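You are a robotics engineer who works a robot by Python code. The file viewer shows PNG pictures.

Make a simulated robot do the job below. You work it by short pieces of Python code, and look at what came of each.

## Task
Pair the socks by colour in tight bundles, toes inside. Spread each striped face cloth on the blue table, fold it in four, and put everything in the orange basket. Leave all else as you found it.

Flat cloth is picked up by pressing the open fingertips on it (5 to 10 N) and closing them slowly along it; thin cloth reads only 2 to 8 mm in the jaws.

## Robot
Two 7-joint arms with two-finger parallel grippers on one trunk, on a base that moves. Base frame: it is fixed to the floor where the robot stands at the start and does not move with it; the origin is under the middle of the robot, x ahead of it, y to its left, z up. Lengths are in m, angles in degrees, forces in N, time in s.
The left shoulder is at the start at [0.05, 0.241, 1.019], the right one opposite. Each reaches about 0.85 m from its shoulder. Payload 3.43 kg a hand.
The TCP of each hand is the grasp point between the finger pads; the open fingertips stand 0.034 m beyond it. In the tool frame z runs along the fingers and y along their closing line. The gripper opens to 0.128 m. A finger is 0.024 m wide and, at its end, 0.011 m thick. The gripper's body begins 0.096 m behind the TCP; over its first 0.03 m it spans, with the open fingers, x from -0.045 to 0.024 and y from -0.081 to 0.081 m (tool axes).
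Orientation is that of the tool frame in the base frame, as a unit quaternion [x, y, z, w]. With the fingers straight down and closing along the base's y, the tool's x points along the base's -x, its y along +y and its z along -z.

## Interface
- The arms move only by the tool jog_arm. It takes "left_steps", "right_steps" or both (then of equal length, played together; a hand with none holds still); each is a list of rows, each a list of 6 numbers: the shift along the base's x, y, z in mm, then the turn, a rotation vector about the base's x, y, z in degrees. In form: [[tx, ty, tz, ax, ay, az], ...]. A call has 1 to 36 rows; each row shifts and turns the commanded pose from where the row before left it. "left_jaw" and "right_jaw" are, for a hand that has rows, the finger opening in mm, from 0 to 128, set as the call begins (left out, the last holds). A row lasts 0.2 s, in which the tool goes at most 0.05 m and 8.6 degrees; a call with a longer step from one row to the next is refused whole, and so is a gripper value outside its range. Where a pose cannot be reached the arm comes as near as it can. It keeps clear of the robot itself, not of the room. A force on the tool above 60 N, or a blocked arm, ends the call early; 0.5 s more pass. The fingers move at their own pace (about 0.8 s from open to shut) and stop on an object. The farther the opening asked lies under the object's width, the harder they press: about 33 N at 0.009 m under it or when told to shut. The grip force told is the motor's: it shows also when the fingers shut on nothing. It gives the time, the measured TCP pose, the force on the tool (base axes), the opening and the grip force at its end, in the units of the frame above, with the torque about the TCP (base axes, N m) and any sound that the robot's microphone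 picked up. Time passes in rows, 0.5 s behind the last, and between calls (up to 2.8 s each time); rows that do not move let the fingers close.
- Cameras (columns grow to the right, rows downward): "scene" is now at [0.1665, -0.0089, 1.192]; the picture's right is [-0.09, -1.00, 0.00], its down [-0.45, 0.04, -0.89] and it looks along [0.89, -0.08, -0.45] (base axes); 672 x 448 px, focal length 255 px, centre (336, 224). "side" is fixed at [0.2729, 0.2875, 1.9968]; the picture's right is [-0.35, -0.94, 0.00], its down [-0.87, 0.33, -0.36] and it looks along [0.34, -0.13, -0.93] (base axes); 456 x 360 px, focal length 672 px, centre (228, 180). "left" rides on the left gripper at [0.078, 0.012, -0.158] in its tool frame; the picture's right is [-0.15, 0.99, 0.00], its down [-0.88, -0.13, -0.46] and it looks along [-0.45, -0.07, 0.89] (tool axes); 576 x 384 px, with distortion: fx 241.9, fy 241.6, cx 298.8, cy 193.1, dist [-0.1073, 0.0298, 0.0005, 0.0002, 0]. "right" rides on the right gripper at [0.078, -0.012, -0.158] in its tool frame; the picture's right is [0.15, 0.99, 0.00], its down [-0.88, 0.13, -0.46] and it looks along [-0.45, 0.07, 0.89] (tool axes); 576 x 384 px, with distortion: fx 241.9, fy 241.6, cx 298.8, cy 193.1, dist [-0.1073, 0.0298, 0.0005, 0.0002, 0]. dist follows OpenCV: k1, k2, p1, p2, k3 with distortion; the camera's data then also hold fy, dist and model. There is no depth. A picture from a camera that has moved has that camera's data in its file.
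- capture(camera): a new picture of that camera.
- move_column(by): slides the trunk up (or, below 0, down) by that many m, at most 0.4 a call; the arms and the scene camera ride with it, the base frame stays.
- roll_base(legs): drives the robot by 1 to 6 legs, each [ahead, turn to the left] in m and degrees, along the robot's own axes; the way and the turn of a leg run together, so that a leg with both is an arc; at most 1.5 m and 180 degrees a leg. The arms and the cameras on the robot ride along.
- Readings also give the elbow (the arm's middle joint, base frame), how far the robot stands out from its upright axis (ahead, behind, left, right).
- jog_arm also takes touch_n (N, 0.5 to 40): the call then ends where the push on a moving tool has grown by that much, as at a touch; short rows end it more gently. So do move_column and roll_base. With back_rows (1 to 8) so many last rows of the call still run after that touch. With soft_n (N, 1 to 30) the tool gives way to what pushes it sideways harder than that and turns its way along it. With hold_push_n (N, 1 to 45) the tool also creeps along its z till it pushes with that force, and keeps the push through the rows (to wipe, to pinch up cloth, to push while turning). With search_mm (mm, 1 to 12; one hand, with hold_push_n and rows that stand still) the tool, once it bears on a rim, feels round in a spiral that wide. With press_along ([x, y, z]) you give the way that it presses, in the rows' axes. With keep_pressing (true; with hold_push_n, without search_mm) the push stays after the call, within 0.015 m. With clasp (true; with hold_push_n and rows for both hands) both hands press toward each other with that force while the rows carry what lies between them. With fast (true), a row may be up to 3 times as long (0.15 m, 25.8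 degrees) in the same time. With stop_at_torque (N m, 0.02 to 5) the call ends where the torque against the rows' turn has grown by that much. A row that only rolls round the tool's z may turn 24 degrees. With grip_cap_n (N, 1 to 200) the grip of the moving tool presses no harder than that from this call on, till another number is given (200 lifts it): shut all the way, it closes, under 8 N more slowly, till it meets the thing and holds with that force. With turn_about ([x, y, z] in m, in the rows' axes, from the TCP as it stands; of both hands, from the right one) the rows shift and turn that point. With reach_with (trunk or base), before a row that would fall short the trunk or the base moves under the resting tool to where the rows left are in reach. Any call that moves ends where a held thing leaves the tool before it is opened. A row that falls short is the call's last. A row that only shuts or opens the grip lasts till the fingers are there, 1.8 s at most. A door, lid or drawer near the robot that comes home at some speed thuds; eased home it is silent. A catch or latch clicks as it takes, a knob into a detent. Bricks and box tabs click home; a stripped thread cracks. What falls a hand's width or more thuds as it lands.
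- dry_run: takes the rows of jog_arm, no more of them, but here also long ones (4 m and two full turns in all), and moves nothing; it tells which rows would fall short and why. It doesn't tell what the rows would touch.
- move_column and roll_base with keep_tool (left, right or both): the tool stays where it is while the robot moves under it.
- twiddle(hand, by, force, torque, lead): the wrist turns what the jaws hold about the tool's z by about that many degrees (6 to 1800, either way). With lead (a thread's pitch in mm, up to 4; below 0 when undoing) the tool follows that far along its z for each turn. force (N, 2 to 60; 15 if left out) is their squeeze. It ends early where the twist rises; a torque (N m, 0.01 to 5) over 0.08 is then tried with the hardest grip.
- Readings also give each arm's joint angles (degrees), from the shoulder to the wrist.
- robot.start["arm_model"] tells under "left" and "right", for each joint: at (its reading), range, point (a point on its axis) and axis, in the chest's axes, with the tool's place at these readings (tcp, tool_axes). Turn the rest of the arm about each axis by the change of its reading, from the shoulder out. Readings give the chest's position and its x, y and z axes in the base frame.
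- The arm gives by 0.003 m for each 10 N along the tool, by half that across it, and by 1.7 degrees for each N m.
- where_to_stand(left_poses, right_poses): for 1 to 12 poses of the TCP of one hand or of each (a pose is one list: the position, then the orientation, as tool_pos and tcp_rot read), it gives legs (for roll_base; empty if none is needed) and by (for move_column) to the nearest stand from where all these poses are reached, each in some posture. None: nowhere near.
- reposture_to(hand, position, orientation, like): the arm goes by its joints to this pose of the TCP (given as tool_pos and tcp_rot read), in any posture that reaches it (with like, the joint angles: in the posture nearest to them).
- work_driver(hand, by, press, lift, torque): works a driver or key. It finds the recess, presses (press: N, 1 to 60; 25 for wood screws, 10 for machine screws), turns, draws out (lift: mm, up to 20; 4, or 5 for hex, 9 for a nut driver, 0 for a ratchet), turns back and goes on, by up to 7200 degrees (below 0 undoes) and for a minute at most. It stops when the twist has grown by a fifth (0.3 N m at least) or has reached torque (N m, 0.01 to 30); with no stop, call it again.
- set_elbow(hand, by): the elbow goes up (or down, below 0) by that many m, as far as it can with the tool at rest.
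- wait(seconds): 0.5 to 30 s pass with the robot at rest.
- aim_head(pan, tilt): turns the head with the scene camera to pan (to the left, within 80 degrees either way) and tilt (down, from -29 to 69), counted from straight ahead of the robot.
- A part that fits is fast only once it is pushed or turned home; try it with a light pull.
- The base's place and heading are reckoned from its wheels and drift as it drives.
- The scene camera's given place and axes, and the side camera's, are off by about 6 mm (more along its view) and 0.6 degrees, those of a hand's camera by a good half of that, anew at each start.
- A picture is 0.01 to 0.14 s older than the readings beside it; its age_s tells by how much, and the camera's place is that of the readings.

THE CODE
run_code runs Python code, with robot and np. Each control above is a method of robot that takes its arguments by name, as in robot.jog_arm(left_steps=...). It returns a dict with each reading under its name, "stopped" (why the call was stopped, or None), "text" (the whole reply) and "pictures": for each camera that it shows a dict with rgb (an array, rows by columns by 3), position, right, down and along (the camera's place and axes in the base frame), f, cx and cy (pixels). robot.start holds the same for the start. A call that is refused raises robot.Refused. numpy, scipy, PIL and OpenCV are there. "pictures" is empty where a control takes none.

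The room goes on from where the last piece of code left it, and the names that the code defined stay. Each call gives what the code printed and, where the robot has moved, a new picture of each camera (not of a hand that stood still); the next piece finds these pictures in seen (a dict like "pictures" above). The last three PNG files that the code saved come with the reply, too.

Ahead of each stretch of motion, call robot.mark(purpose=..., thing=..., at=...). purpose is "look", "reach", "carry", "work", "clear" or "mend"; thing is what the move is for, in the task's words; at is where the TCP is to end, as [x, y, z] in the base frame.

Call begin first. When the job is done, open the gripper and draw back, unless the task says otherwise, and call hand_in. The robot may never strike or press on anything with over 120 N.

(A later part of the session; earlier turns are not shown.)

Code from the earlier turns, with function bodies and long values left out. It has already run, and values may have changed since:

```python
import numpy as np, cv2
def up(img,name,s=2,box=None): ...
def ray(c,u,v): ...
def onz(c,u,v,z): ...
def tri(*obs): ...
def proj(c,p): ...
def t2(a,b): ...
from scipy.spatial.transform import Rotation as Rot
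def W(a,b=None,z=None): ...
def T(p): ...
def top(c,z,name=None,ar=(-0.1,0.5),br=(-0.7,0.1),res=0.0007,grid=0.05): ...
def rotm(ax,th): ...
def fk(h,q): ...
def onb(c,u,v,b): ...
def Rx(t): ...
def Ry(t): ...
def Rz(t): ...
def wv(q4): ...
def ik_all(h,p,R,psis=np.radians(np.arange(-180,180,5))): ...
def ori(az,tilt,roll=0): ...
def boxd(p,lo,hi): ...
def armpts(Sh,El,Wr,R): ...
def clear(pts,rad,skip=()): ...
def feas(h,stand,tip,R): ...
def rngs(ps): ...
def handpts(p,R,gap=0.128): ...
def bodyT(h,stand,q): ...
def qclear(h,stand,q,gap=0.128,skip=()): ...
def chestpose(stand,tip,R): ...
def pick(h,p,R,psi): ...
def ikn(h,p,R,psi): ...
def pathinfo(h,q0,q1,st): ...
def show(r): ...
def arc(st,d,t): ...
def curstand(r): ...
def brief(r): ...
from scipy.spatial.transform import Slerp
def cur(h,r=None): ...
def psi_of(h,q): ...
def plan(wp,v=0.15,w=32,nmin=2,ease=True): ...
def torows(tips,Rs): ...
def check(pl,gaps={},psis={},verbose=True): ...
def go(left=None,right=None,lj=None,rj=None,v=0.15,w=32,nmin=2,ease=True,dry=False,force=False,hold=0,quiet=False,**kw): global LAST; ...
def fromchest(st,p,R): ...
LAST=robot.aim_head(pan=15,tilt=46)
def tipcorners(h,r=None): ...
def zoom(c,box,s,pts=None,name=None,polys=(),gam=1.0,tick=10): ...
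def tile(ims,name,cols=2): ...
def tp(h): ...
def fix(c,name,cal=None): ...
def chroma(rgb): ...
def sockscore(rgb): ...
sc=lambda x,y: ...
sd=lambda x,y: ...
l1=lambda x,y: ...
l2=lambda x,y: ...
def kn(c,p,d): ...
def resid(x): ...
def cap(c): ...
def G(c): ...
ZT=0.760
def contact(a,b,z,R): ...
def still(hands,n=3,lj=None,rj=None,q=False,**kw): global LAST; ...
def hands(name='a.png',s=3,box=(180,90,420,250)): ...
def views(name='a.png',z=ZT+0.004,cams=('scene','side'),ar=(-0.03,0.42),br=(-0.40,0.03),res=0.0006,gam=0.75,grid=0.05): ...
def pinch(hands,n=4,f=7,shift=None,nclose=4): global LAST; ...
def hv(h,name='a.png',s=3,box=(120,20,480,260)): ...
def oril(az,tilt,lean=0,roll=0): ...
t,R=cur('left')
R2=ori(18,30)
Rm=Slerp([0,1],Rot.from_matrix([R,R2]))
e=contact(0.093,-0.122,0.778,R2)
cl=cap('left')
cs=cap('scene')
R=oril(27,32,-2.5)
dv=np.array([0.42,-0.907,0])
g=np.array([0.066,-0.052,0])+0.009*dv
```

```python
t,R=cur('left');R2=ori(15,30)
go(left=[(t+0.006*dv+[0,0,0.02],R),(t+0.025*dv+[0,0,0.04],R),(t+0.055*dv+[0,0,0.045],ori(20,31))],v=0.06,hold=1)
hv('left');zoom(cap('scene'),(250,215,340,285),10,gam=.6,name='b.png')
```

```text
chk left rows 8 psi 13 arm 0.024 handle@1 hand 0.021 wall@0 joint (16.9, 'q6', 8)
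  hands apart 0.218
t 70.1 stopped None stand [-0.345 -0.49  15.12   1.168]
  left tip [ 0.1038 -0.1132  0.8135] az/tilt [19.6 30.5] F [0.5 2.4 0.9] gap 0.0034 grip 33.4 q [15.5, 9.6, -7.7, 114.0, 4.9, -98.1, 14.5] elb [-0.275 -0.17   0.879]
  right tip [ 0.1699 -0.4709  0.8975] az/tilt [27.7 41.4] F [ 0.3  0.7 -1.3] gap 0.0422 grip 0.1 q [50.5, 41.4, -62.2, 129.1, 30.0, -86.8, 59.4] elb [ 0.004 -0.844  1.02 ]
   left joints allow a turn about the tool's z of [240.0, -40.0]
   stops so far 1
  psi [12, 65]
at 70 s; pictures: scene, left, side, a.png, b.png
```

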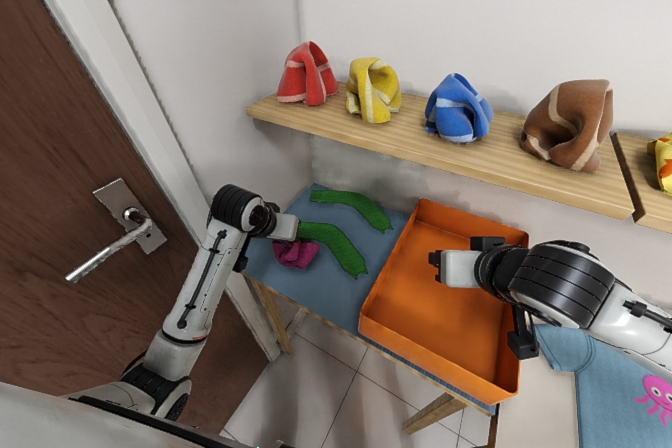

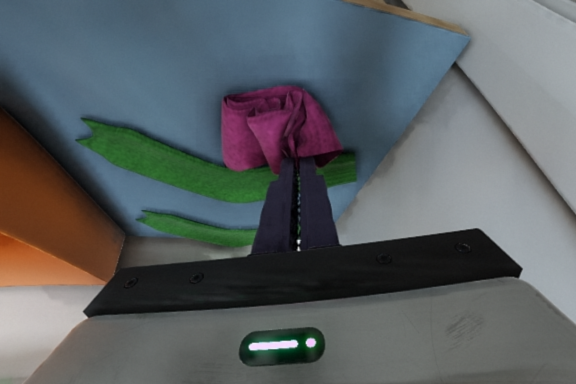

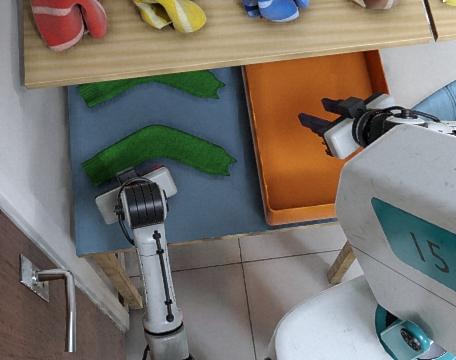

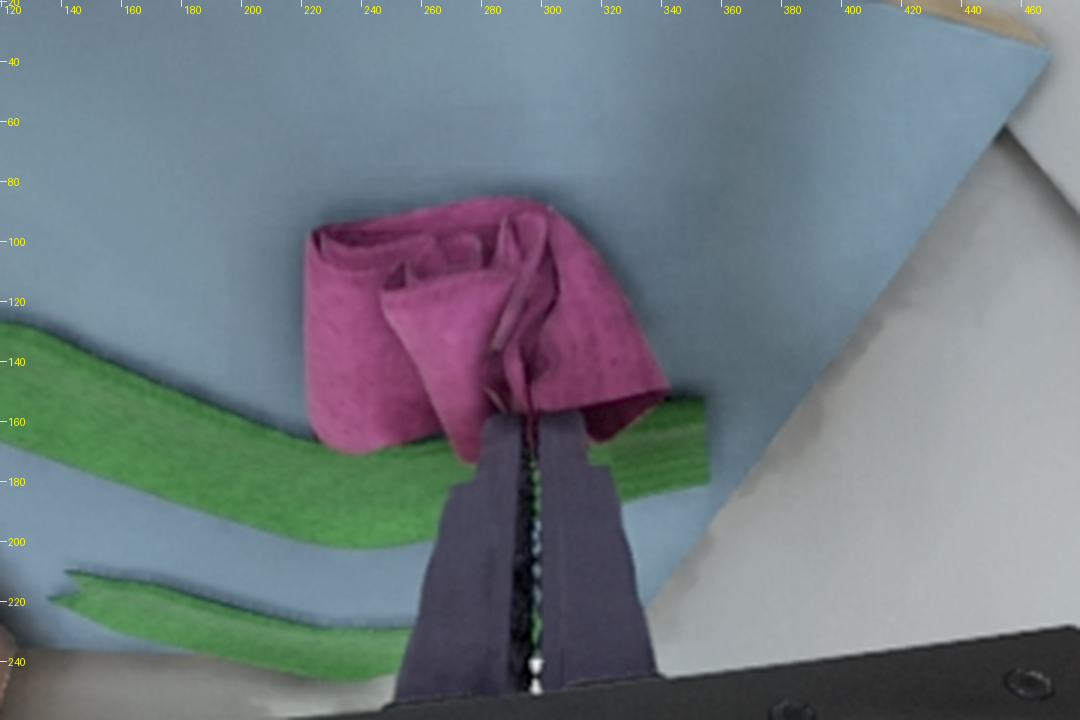

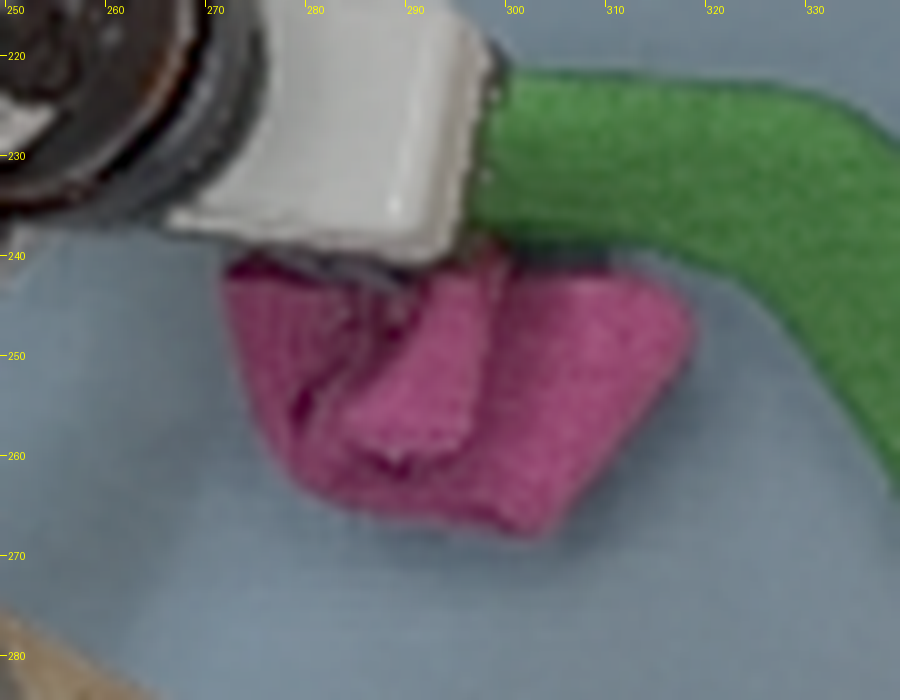

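```python
t,R=cur('left');R2=ori(8,29)
e=contact(0.108,-0.178,0.780,R2)
go(left=[(t+[0.006,-0.03,0.0],ori(15,30)),(e+[0,0.006,0.014],R2),(e,R2)],v=0.05,hold=1)
hv('left');zoom(cap('scene'),(260,215,350,285),10,gam=.6,name='b.png')
```

```text
chk left rows 9 psi 12 arm 0.055 handle@0 hand 0.064 wall@0 joint (16.3, 'q6', 4)
  hands apart 0.178
t 72.3 stopped None stand [-0.345 -0.49  15.12   1.168]
  left tip [ 0.1178 -0.1758  0.7868] az/tilt [ 8.7 29.3] F [0.8 4.  5.7] gap 0.0034 grip 32.8 q [14.9, 7.7, -14.0, 110.7, 6.9, -94.2, 10.2] elb [-0.275 -0.183  0.876]
  right tip [ 0.1697 -0.4711  0.8977] az/tilt [27.7 41.4] F [ 0.3  0.7 -1.2] gap 0.0422 grip 0.0 q [50.5, 41.4, -62.2, 129.1, 30.0, -86.8, 59.4] elb [ 0.004 -0.844  1.02 ]
   left joints allow a turn about the tool's z of [270.0, -30.0]
   stops so far 1
  psi [12, 65]
at 73 s; pictures: scene, left, side, a.png, b.png
```

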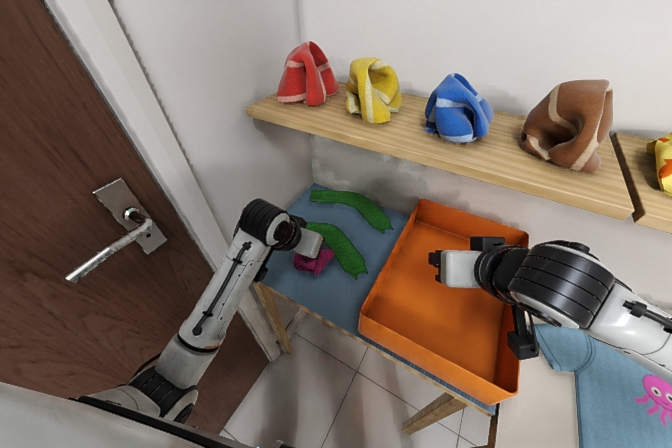

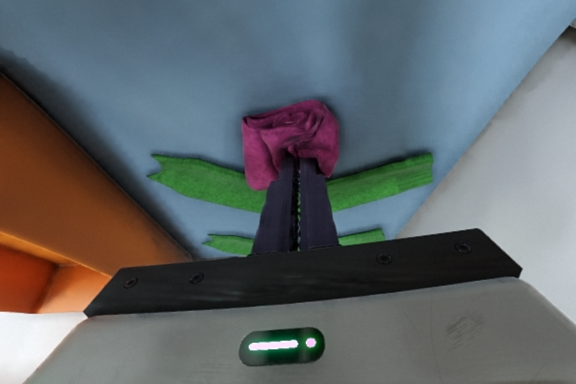

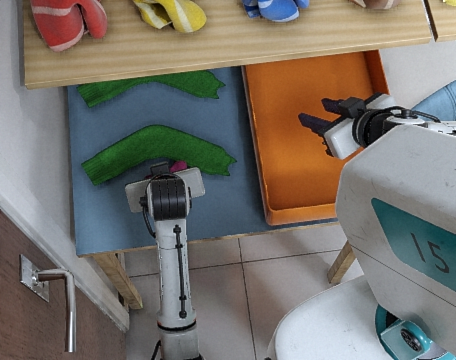

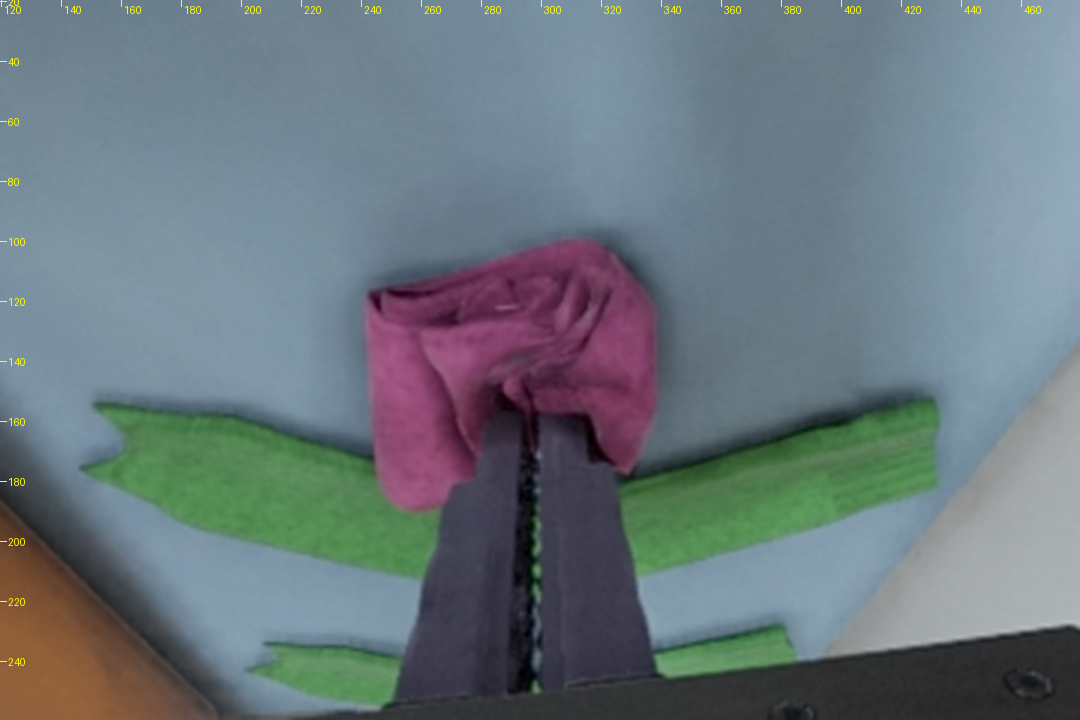

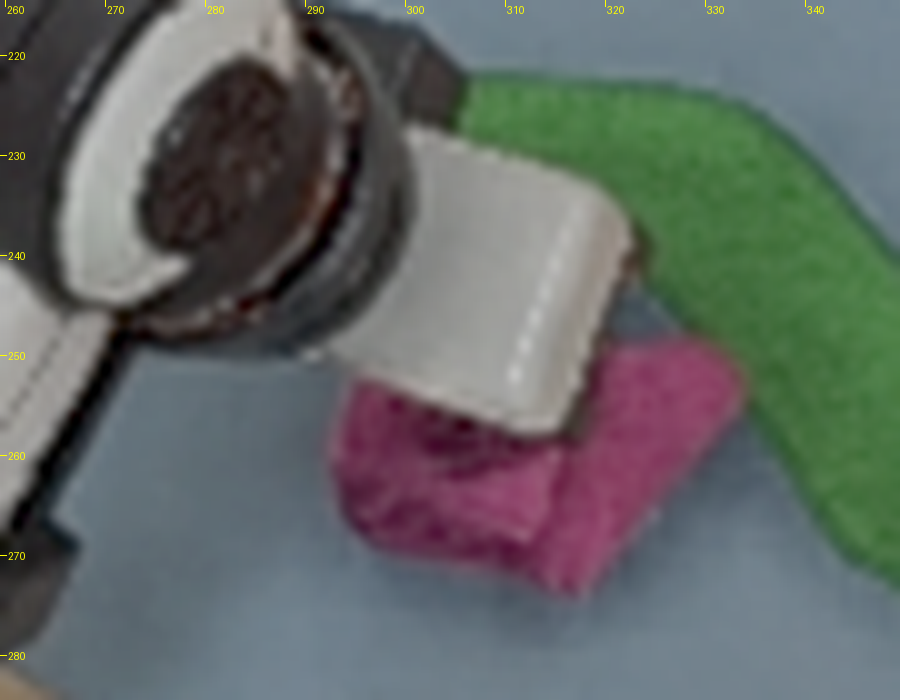

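```python
t,R=cur('left')
robot.mark(purpose='clear',thing='pink socks',at=list(W(t+[0.01,-0.015,0.05])))
go(left=[(t+[0.001,-0.010,0.0],R)],lj=20,v=0.03,hold=1,quiet=True)
go(left=[(t+[0.003,-0.018,0.02],R),(t+[0.02,-0.012,0.055],ori(8,32))],v=0.08,hold=2)
hv('left');zoom(cap('scene'),(260,215,350,285),10,gam=.6,name='b.png');views('c.png',ar=(-0.03,0.25),cams=('scene','left'),z=ZT+0.012)
```

```text
chk left rows 5 psi 11 arm 0.077 handle@5 hand 0.098 shelf@5 joint (15.0, 'q6', 5)
  hands apart 0.152
t 75.4 stopped None stand [-0.345 -0.49  15.12   1.168]
  left tip [ 0.1382 -0.188   0.8414] az/tilt [ 8.  31.9] F [0.7 1.9 0.7] gap 0.0204 grip 0.0 q [21.3, 5.5, -15.0, 112.7, 6.2, -100.1, 10.9] elb [-0.24  -0.186  0.887]
  right tip [ 0.1699 -0.471   0.8975] az/tilt [27.7 41.4] F [ 0.2  0.8 -1.2] gap 0.0422 grip 0.1 q [50.5, 41.4, -62.2, 129.1, 30.0, -86.8, 59.4] elb [ 0.004 -0.844  1.02 ]
   left joints allow a turn about the tool's z of [270.0, -50.0]
   stops so far 1
  psi [11, 65]
at 75 s; pictures: scene, left, side, a.png, b.png, c.png
```

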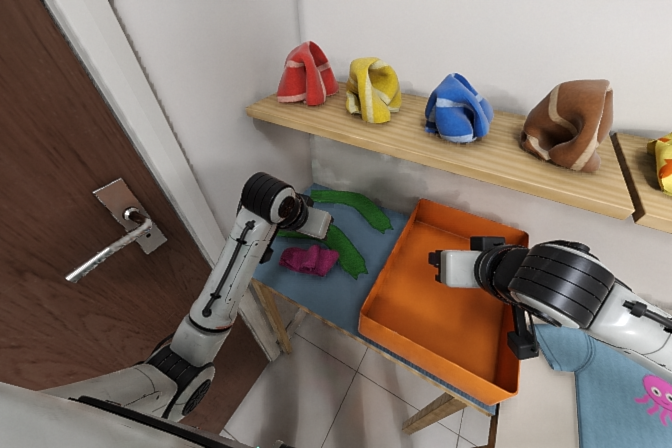

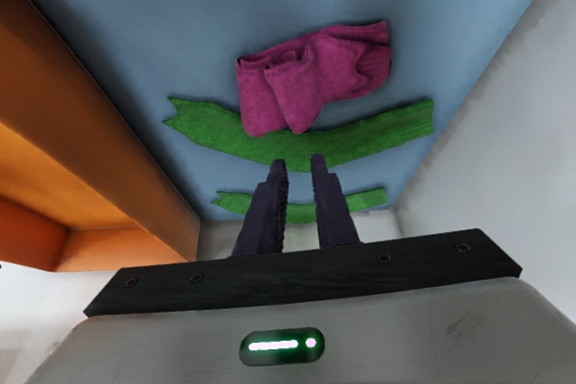

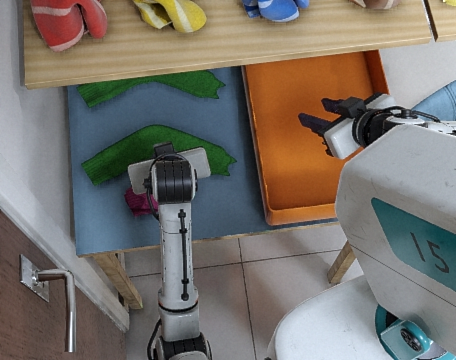

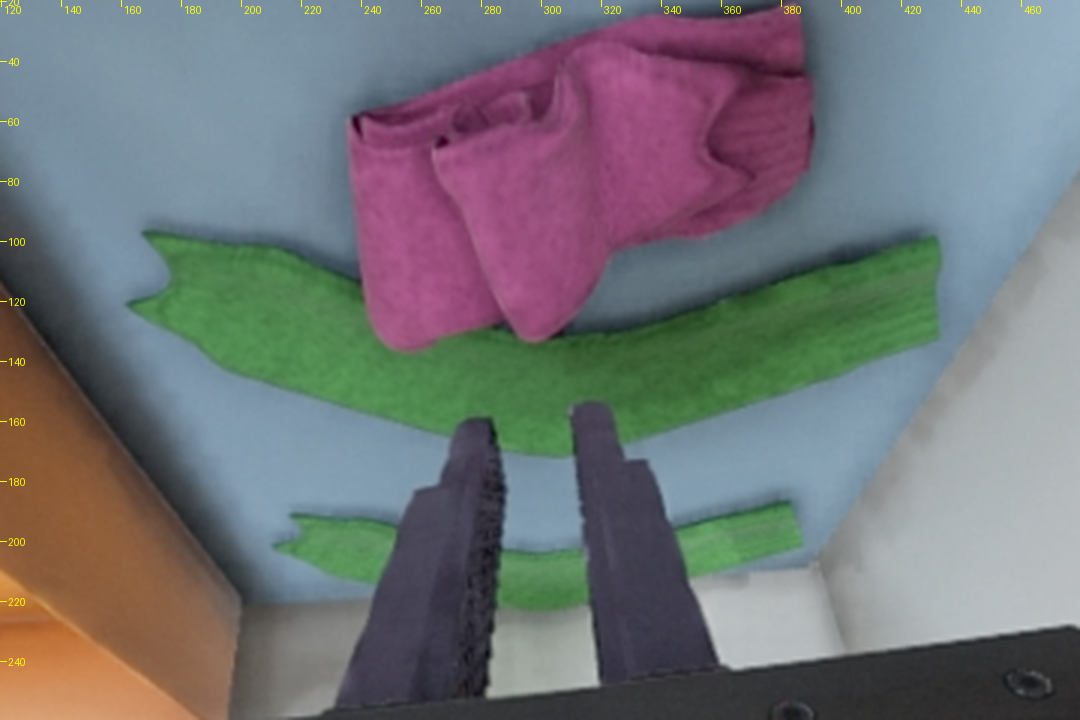

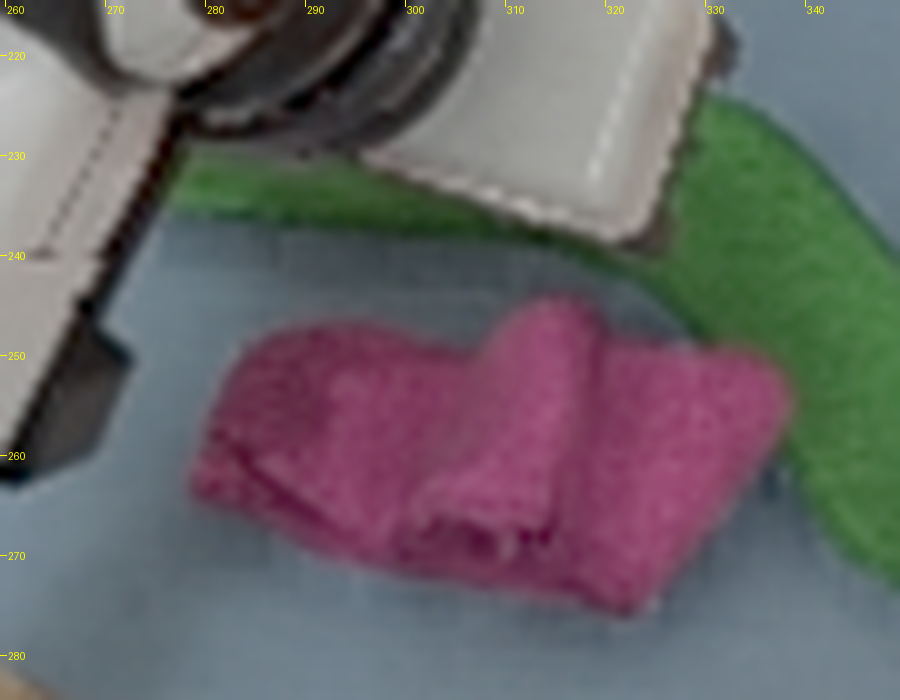

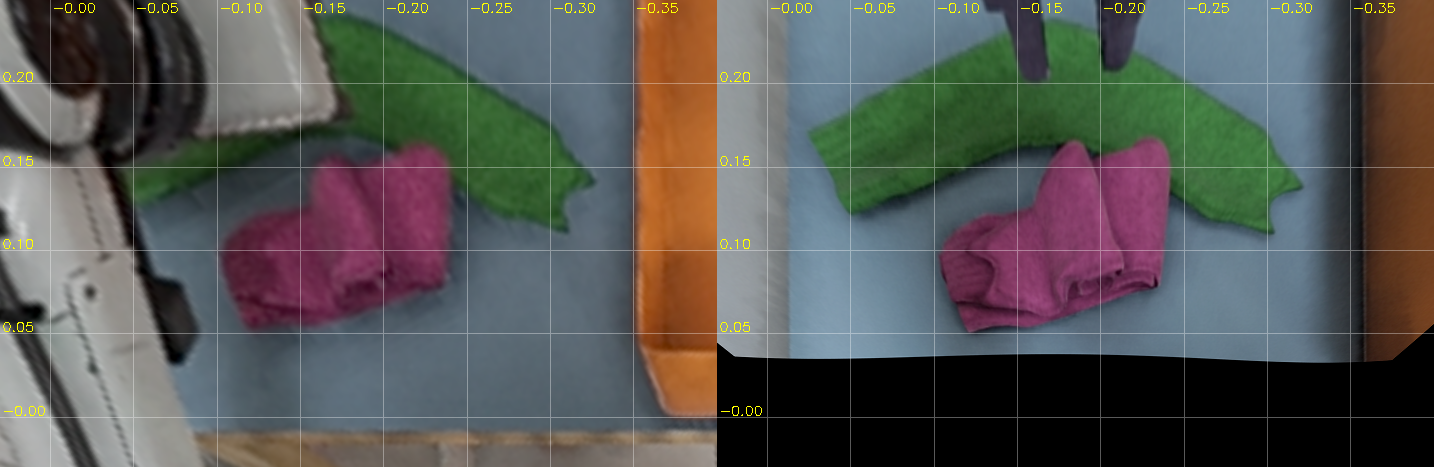

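```python
R=oril(3,26,4);dv=np.array([-0.1,0.995,0]);g=np.array([0.106,-0.232,0])
robot.mark(purpose='mend',thing='pink socks',at=list(W((g[0],g[1],0.80))))
go(left=[(contact(g[0]+.003,g[1],0.80,R),R),(contact(g[0],g[1],0.769,R),R)],lj=32,v=0.1)
pinch(['left'],shift={'left':0.007*dv},nclose=5)
hv('left')
```

```text
chk left rows 6 psi 11 arm 0.078 handle@0 hand 0.055 bL@6 joint (12.5, 'q6', 3)
  hands apart 0.115
t 77.1 stopped None stand [-0.345 -0.49  15.115  1.168]
  left tip [ 0.1152 -0.2324  0.7749] az/tilt [10.9 26.9] F [1.9 1.8 3.1] gap 0.0323 grip 0.0 q [16.0, 4.7, -23.4, 109.0, 1.8, -96.5, 11.3] elb [-0.265 -0.2    0.876]
  right tip [ 0.1698 -0.4711  0.8977] az/tilt [27.7 41.5] F [ 0.3  0.7 -1.2] gap 0.0422 grip 0.1 q [50.5, 41.4, -62.2, 129.1, 30.0, -86.8, 59.4] elb [ 0.004 -0.844  1.02 ]
   left joints allow a turn about the tool's z of [270.0, -30.0]
   stops so far 1
  psi [11, 65]
pressed [('left', array([ 0.1153, -0.2323,  0.773 ]), 5.2)]
t 79.6 stopped None stand [-0.345 -0.49  15.12   1.168]
  left tip [ 0.115  -0.2246  0.7733] az/tilt [11.3 26.8] F [-1.1  2.2  7.7] gap 0.0048 grip 27.5 q [16.0, 5.5, -22.7, 108.8, 2.5, -96.1, 10.6] elb [-0.266 -0.196  0.876]
  right tip [ 0.1697 -0.4712  0.8977] az/tilt [27.7 41.5] F [ 0.3  0.7 -1.2] gap 0.0422 grip 0.0 q [50.5, 41.4, -62.2, 129.1, 30.0, -86.8, 59.4] elb [ 0.004 -0.844  1.02 ]
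   left joints allow a turn about the tool's z of [270.0, -30.0]
   stops so far 1
at 80 s; pictures: scene, left, side, a.png
```

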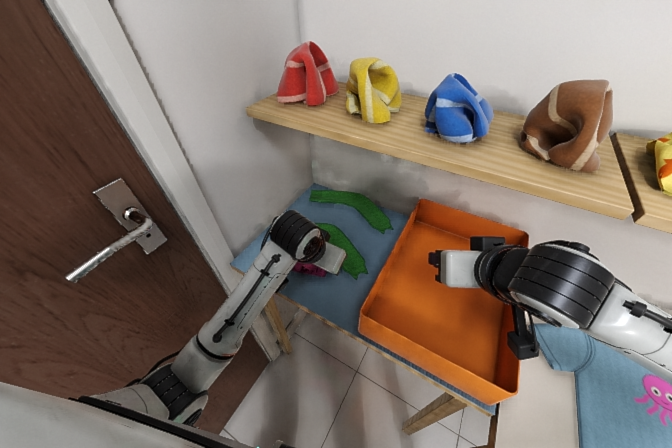

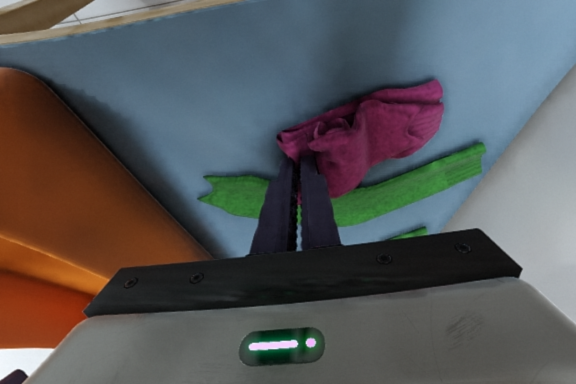

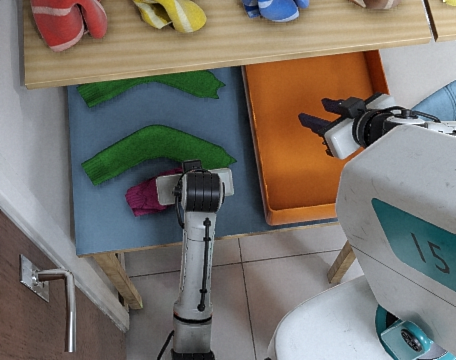

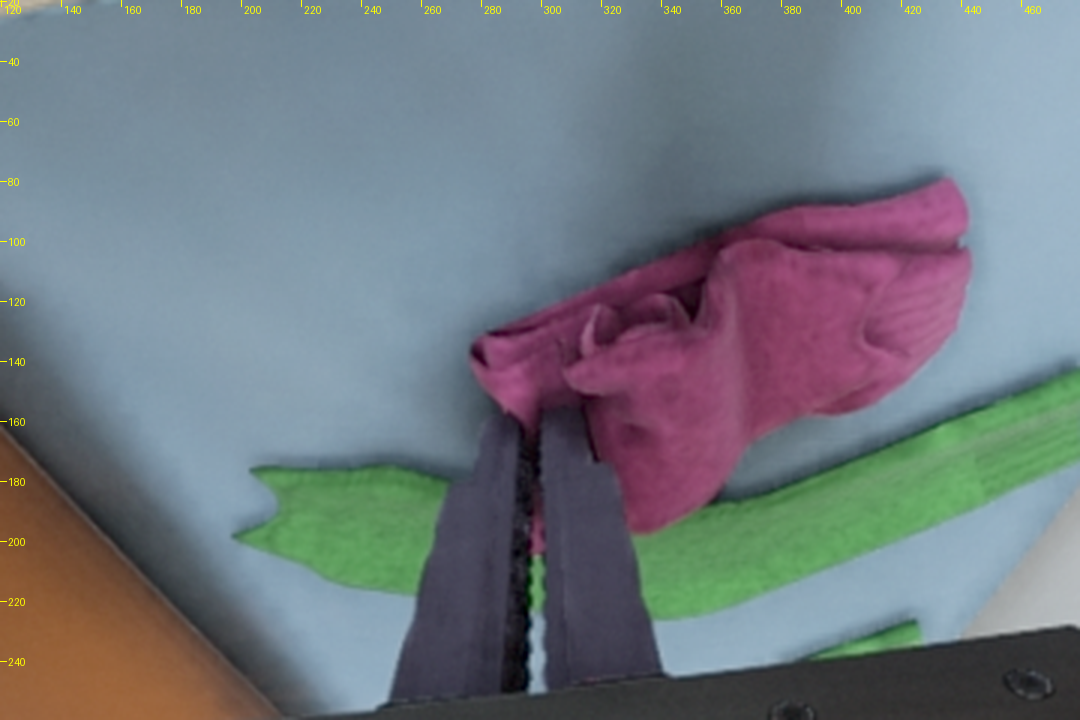

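```python
t,R=cur('left');R2=oril(14,30,0)
robot.mark(purpose='work',thing='pink socks',at=list(W(t+[-0.02,0.12,0.03])))
go(left=[(t+[0,0.008,0.03],R),(t+[-0.004,0.035,0.056],oril(7,28,3)),(t+[-0.010,0.075,0.06],R2)],v=0.07,hold=1)
hv('left');zoom(cap('scene'),(260,215,350,285),10,gam=.6,name='b.png')
```

```text
chk left rows 9 psi 12 arm 0.068 handle@9 hand 0.060 bL@0 joint (10.5, 'q6', 5)
  hands apart 0.129
t 82.0 stopped None stand [-0.345 -0.49  15.12   1.168]
  left tip [ 0.105  -0.15    0.8305] az/tilt [13.4 30. ] F [1.  1.9 1.7] gap 0.0044 grip 27.8 q [17.2, 8.2, -10.5, 116.6, 6.5, -102.2, 12.8] elb [-0.264 -0.176  0.88 ]
  right tip [ 0.1699 -0.4711  0.8974] az/tilt [27.7 41.4] F [ 0.5  1.3 -0.6] gap 0.0422 grip 0.0 q [50.5, 41.4, -62.2, 129.1, 30.0, -86.8, 59.4] elb [ 0.004 -0.844  1.02 ]
   left joints allow a turn about the tool's z of [240.0, -60.0]
   stops so far 1
  psi [11, 65]
at 82 s; pictures: scene, left, side, a.png, b.png
```

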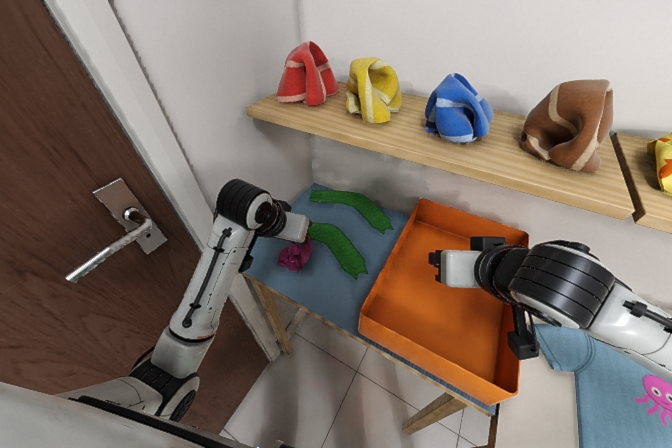

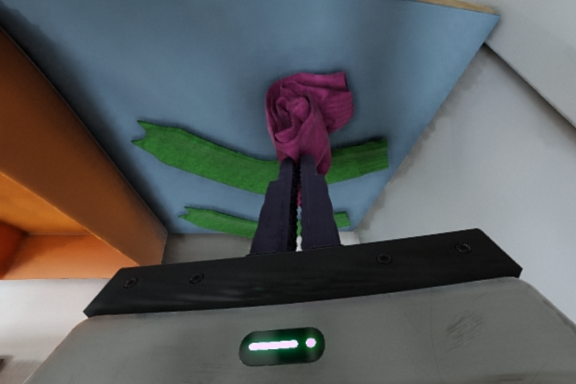

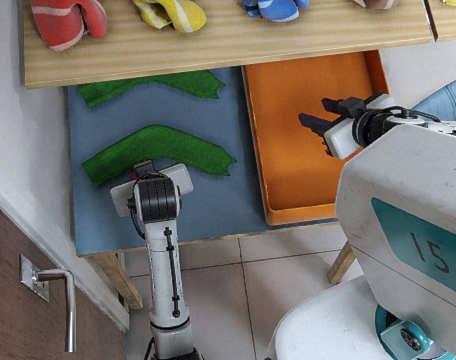

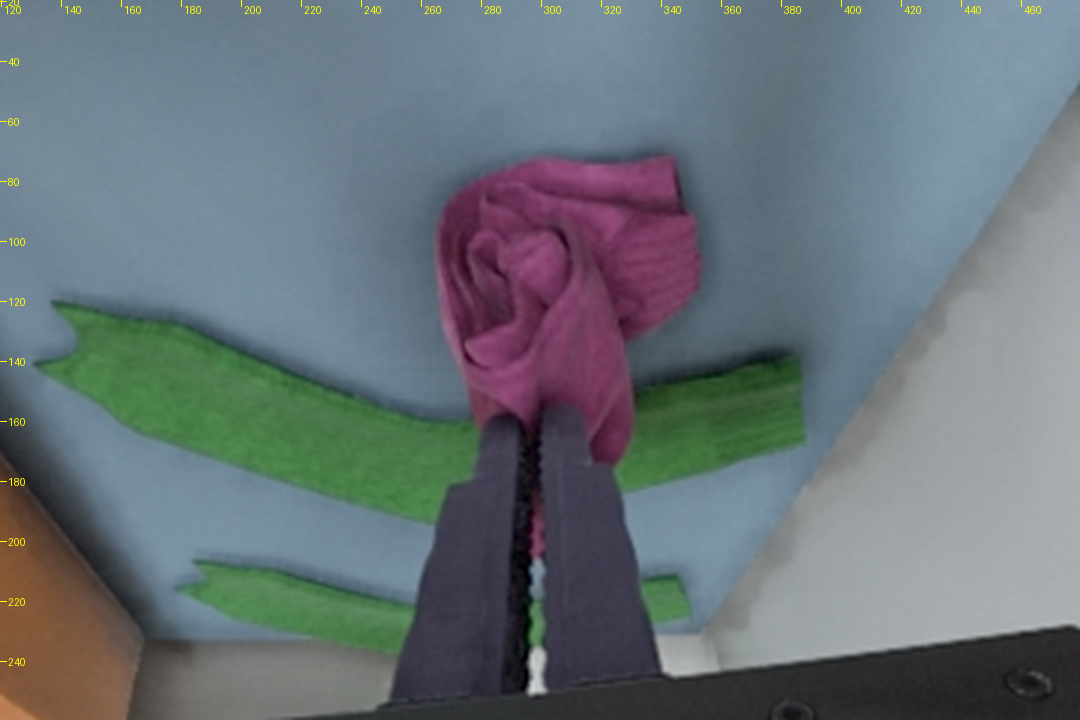

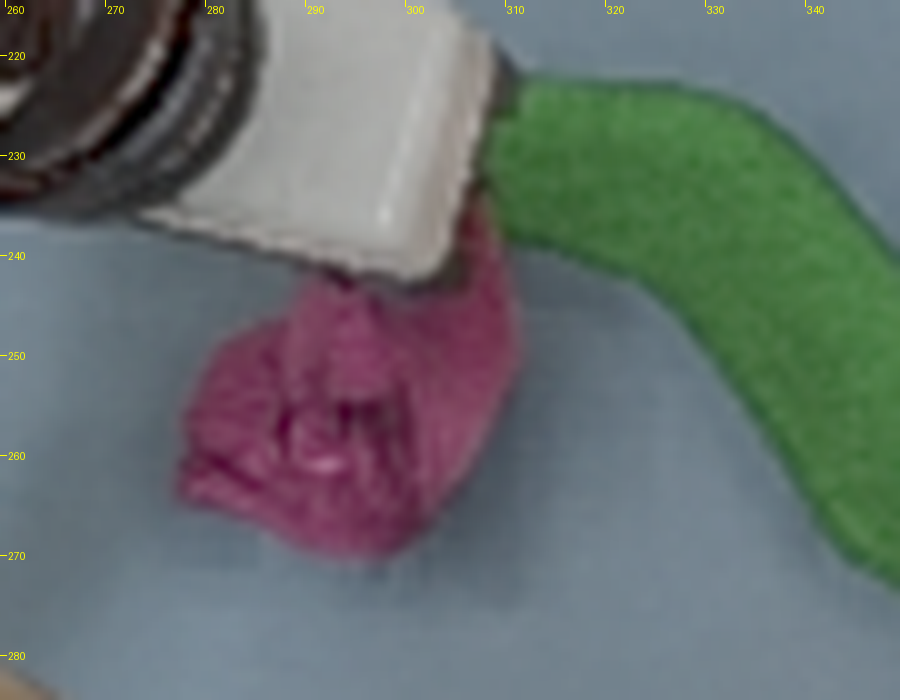

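```python
t,R=cur('left');R2=oril(22,31,-3)
e=contact(0.080,-0.086,0.778,R2)
go(left=[(t+[-0.008,0.035,-0.008],oril(18,31,-1)),(e+[0.002,-0.006,0.018],R2),(e,R2)],v=0.06,hold=1)
hv('left');zoom(cap('scene'),(240,215,330,285),10,gam=.6,name='b.png')
```

```text
chk left rows 9 psi 11 arm 0.025 handle@9 hand 0.030 wall@9 joint (12.8, 'q6', 0)
  hands apart 0.190
t 84.5 stopped None stand [-0.345 -0.49  15.12   1.168]
  left tip [ 0.0877 -0.0831  0.7847] az/tilt [16.8 31. ] F [0.2 1.3 5.4] gap 0.0044 grip 27.2 q [10.0, 11.4, -1.3, 113.1, 9.4, -91.5, 13.0] elb [-0.305 -0.166  0.872]
  right tip [ 0.1698 -0.4713  0.8976] az/tilt [27.7 41.5] F [ 0.5  1.3 -0.6] gap 0.0422 grip 0.0 q [50.5, 41.4, -62.2, 129.1, 30.0, -86.8, 59.4] elb [ 0.004 -0.844  1.02 ]
   left joints allow a turn about the tool's z of [240.0, -40.0]
   stops so far 1
  psi [13, 65]
at 86 s; pictures: scene, left, side, a.png, b.png
```

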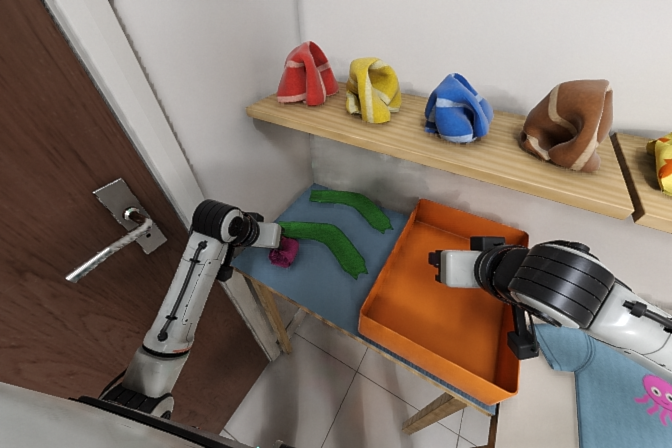

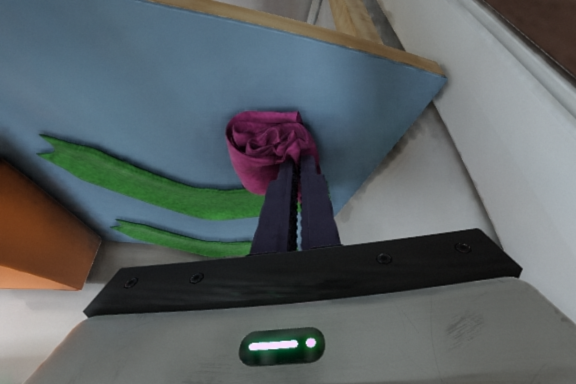

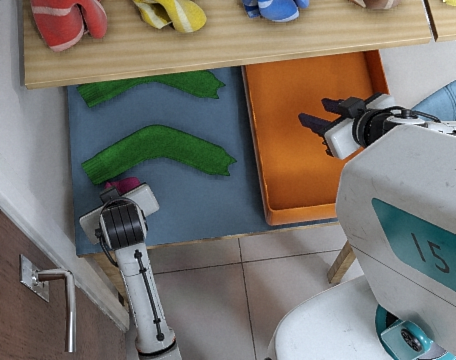

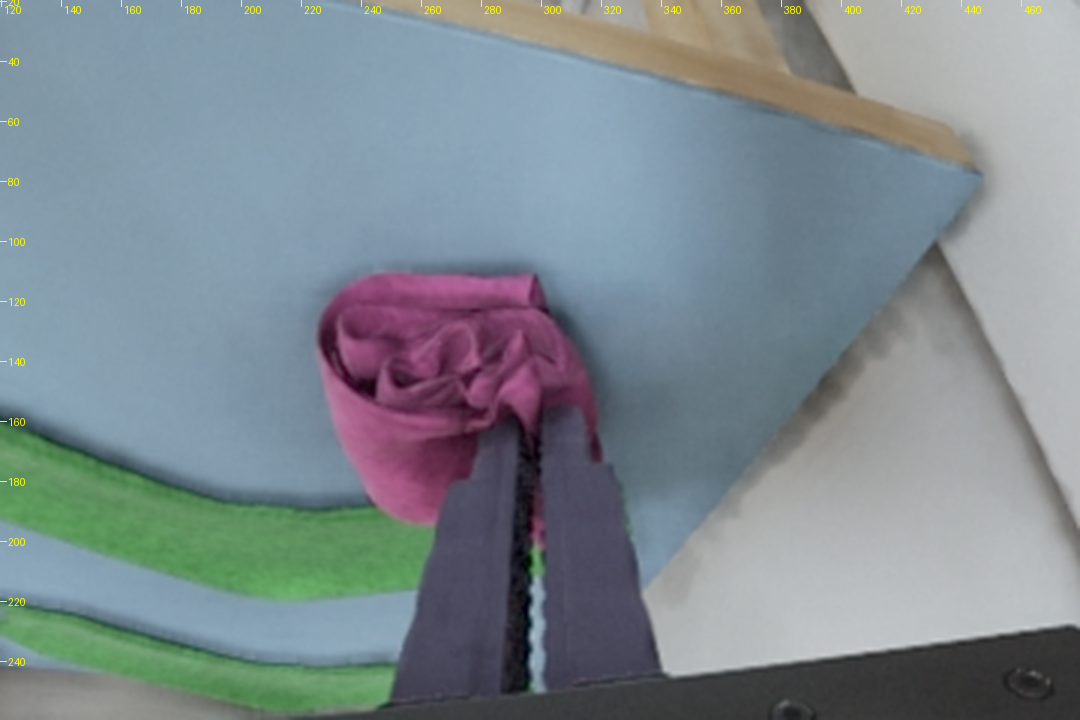

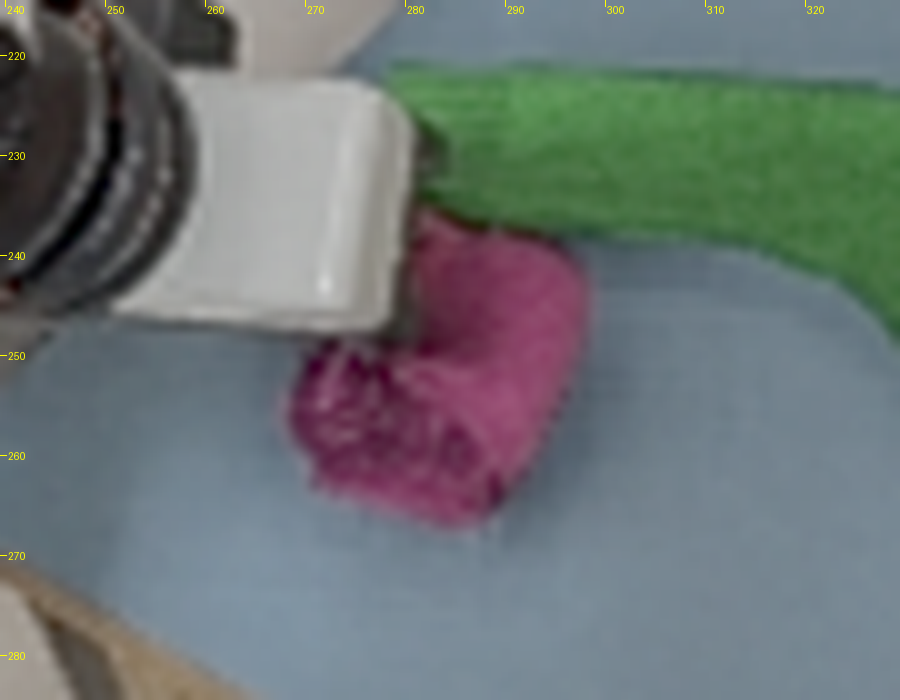

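```python
t,R=cur('left')
robot.mark(purpose='clear',thing='pink socks',at=list(W(t+[0.02,-0.01,0.06])))
go(left=[(t+[-0.003,0.009,0.0],R)],lj=20,v=0.03,hold=1,quiet=True)
go(left=[(t+[-0.004,0.013,0.025],R),(t+[0.02,-0.005,0.06],ori(20,33))],v=0.08,hold=2)
hv('left',box=(120,0,480,240));zoom(cap('scene'),(240,215,330,285),10,gam=.6,name='b.png');views('c.png',ar=(-0.03,0.25),cams=('scene','left'),z=ZT+0.015)
```

```text
chk left rows 6 psi 13 arm 0.011 handle@2 hand 0.017 wall@2 joint (15.2, 'q6', 6)
  hands apart 0.237
t 88.9 stopped None stand [-0.345 -0.49  15.12   1.168]
  left tip [ 0.1084 -0.0883  0.8443] az/tilt [20.4 32.7] F [-1.9  1.8  1.1] gap 0.0194 grip 0.0 q [18.4, 11.7, -5.1, 115.2, 7.3, -100.1, 13.6] elb [-0.265 -0.156  0.886]
  right tip [ 0.1699 -0.471   0.8975] az/tilt [27.7 41.4] F [ 0.5  1.3 -0.5] gap 0.0422 grip 0.1 q [50.5, 41.4, -62.2, 129.1, 30.0, -86.8, 59.4] elb [ 0.004 -0.844  1.02 ]
   left joints allow a turn about the tool's z of [240.0, -70.0]
   stops so far 1
  psi [13, 65]
at 89 s; pictures: scene, left, side, a.png, b.png, c.png
```

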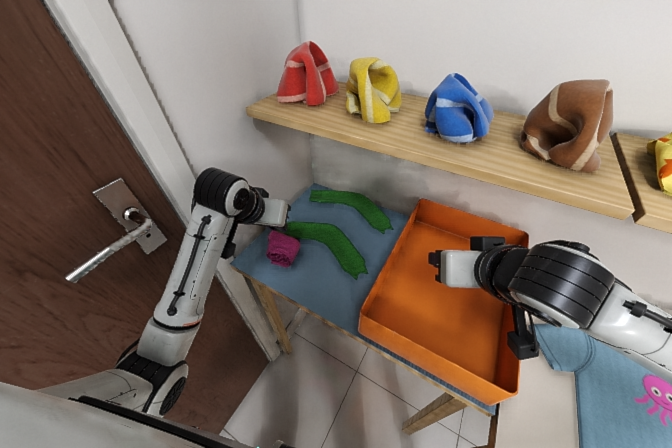

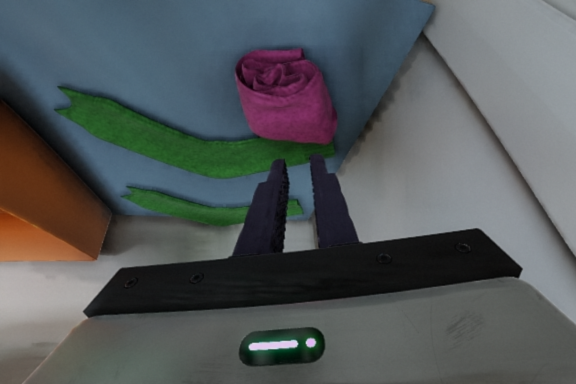

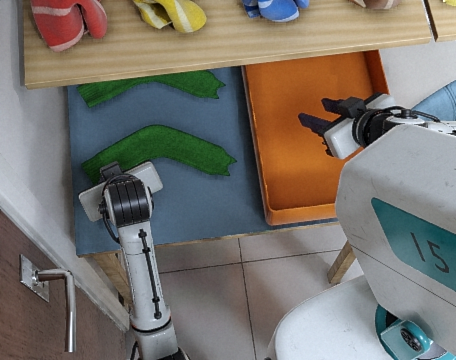

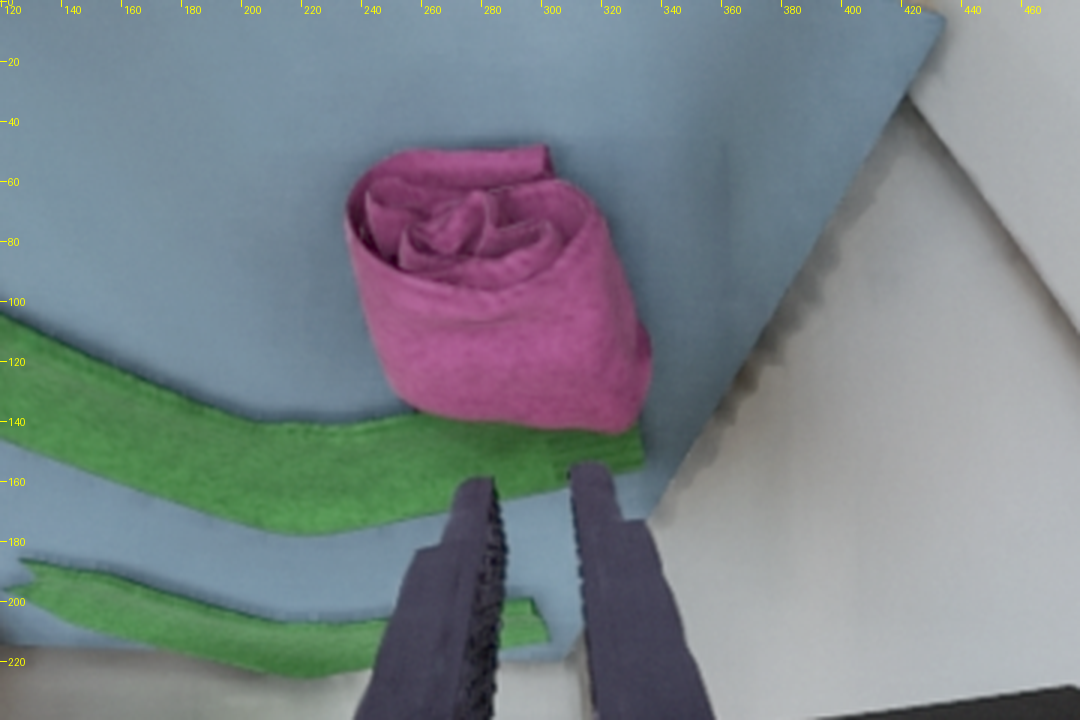

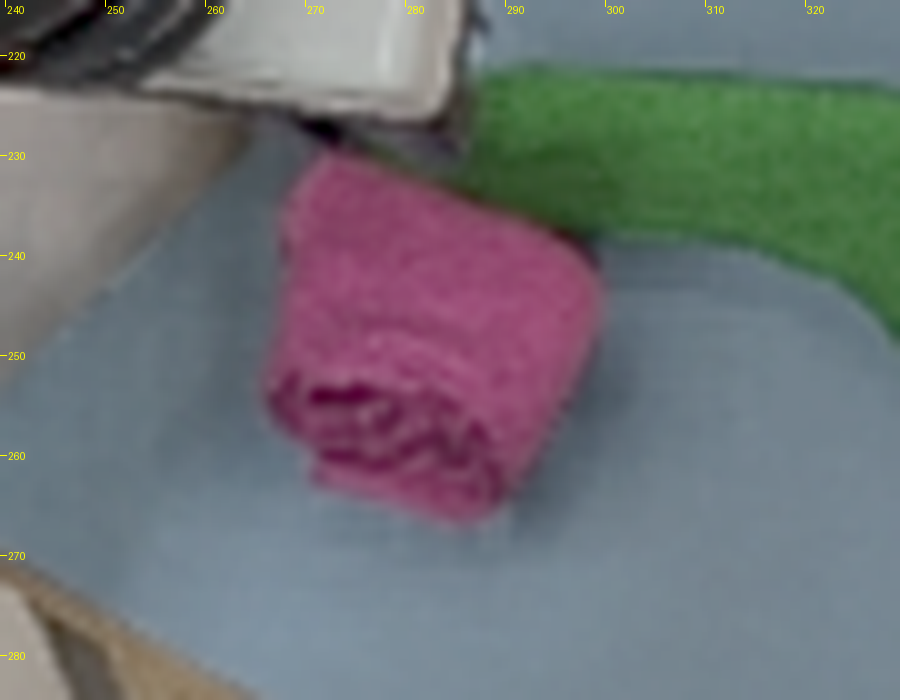

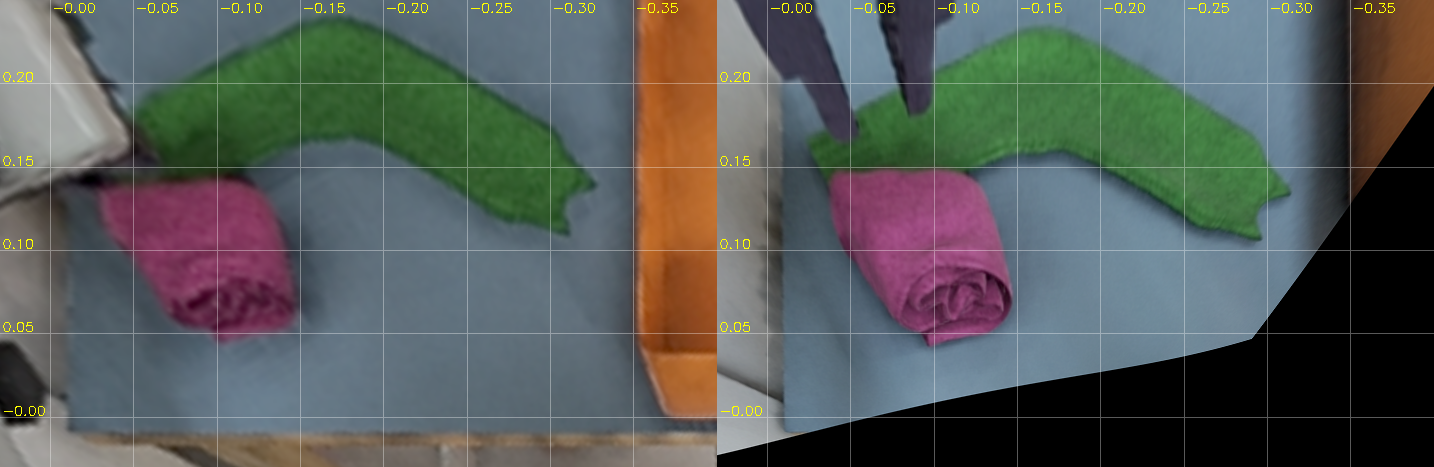

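```python
R=ori(20,30);g=np.array([0.088,-0.098])
robot.mark(purpose='reach',thing='pink bundle',at=list(W((g[0],g[1],0.795))))
Rp=ori(18,45);tr,RR=cur('right')
go(left=[(contact(g[0]+.004,g[1],0.815,R),R),(contact(g[0],g[1],0.7635,R),R)],lj=104,v=0.08,hold=1)
hv('left')
```

```text
chk left rows 6 psi 13 arm 0.036 handle@0 hand 0.034 wall@0 joint (14.9, 'q6', 0)
  hands apart 0.235
t 90.5 stopped None stand [-0.345 -0.49  15.12   1.168]
  left tip [ 0.096  -0.0947  0.7679] az/tilt [20.  30.1] F [-0.7  1.5  0.9] gap 0.1034 grip 0.1 q [10.7, 11.6, -6.0, 110.1, 6.4, -89.8, 13.3] elb [-0.302 -0.166  0.873]
  right tip [ 0.1699 -0.471   0.8975] az/tilt [27.7 41.4] F [-0.1  1.6 -0.2] gap 0.0422 grip 0.0 q [50.5, 41.4, -62.2, 129.1, 30.0, -86.8, 59.4] elb [ 0.004 -0.844  1.02 ]
   left joints allow a turn about the tool's z of [240.0, -40.0]
   stops so far 1
  psi [14, 65]
at 90 s; pictures: scene, left, side, a.png
```

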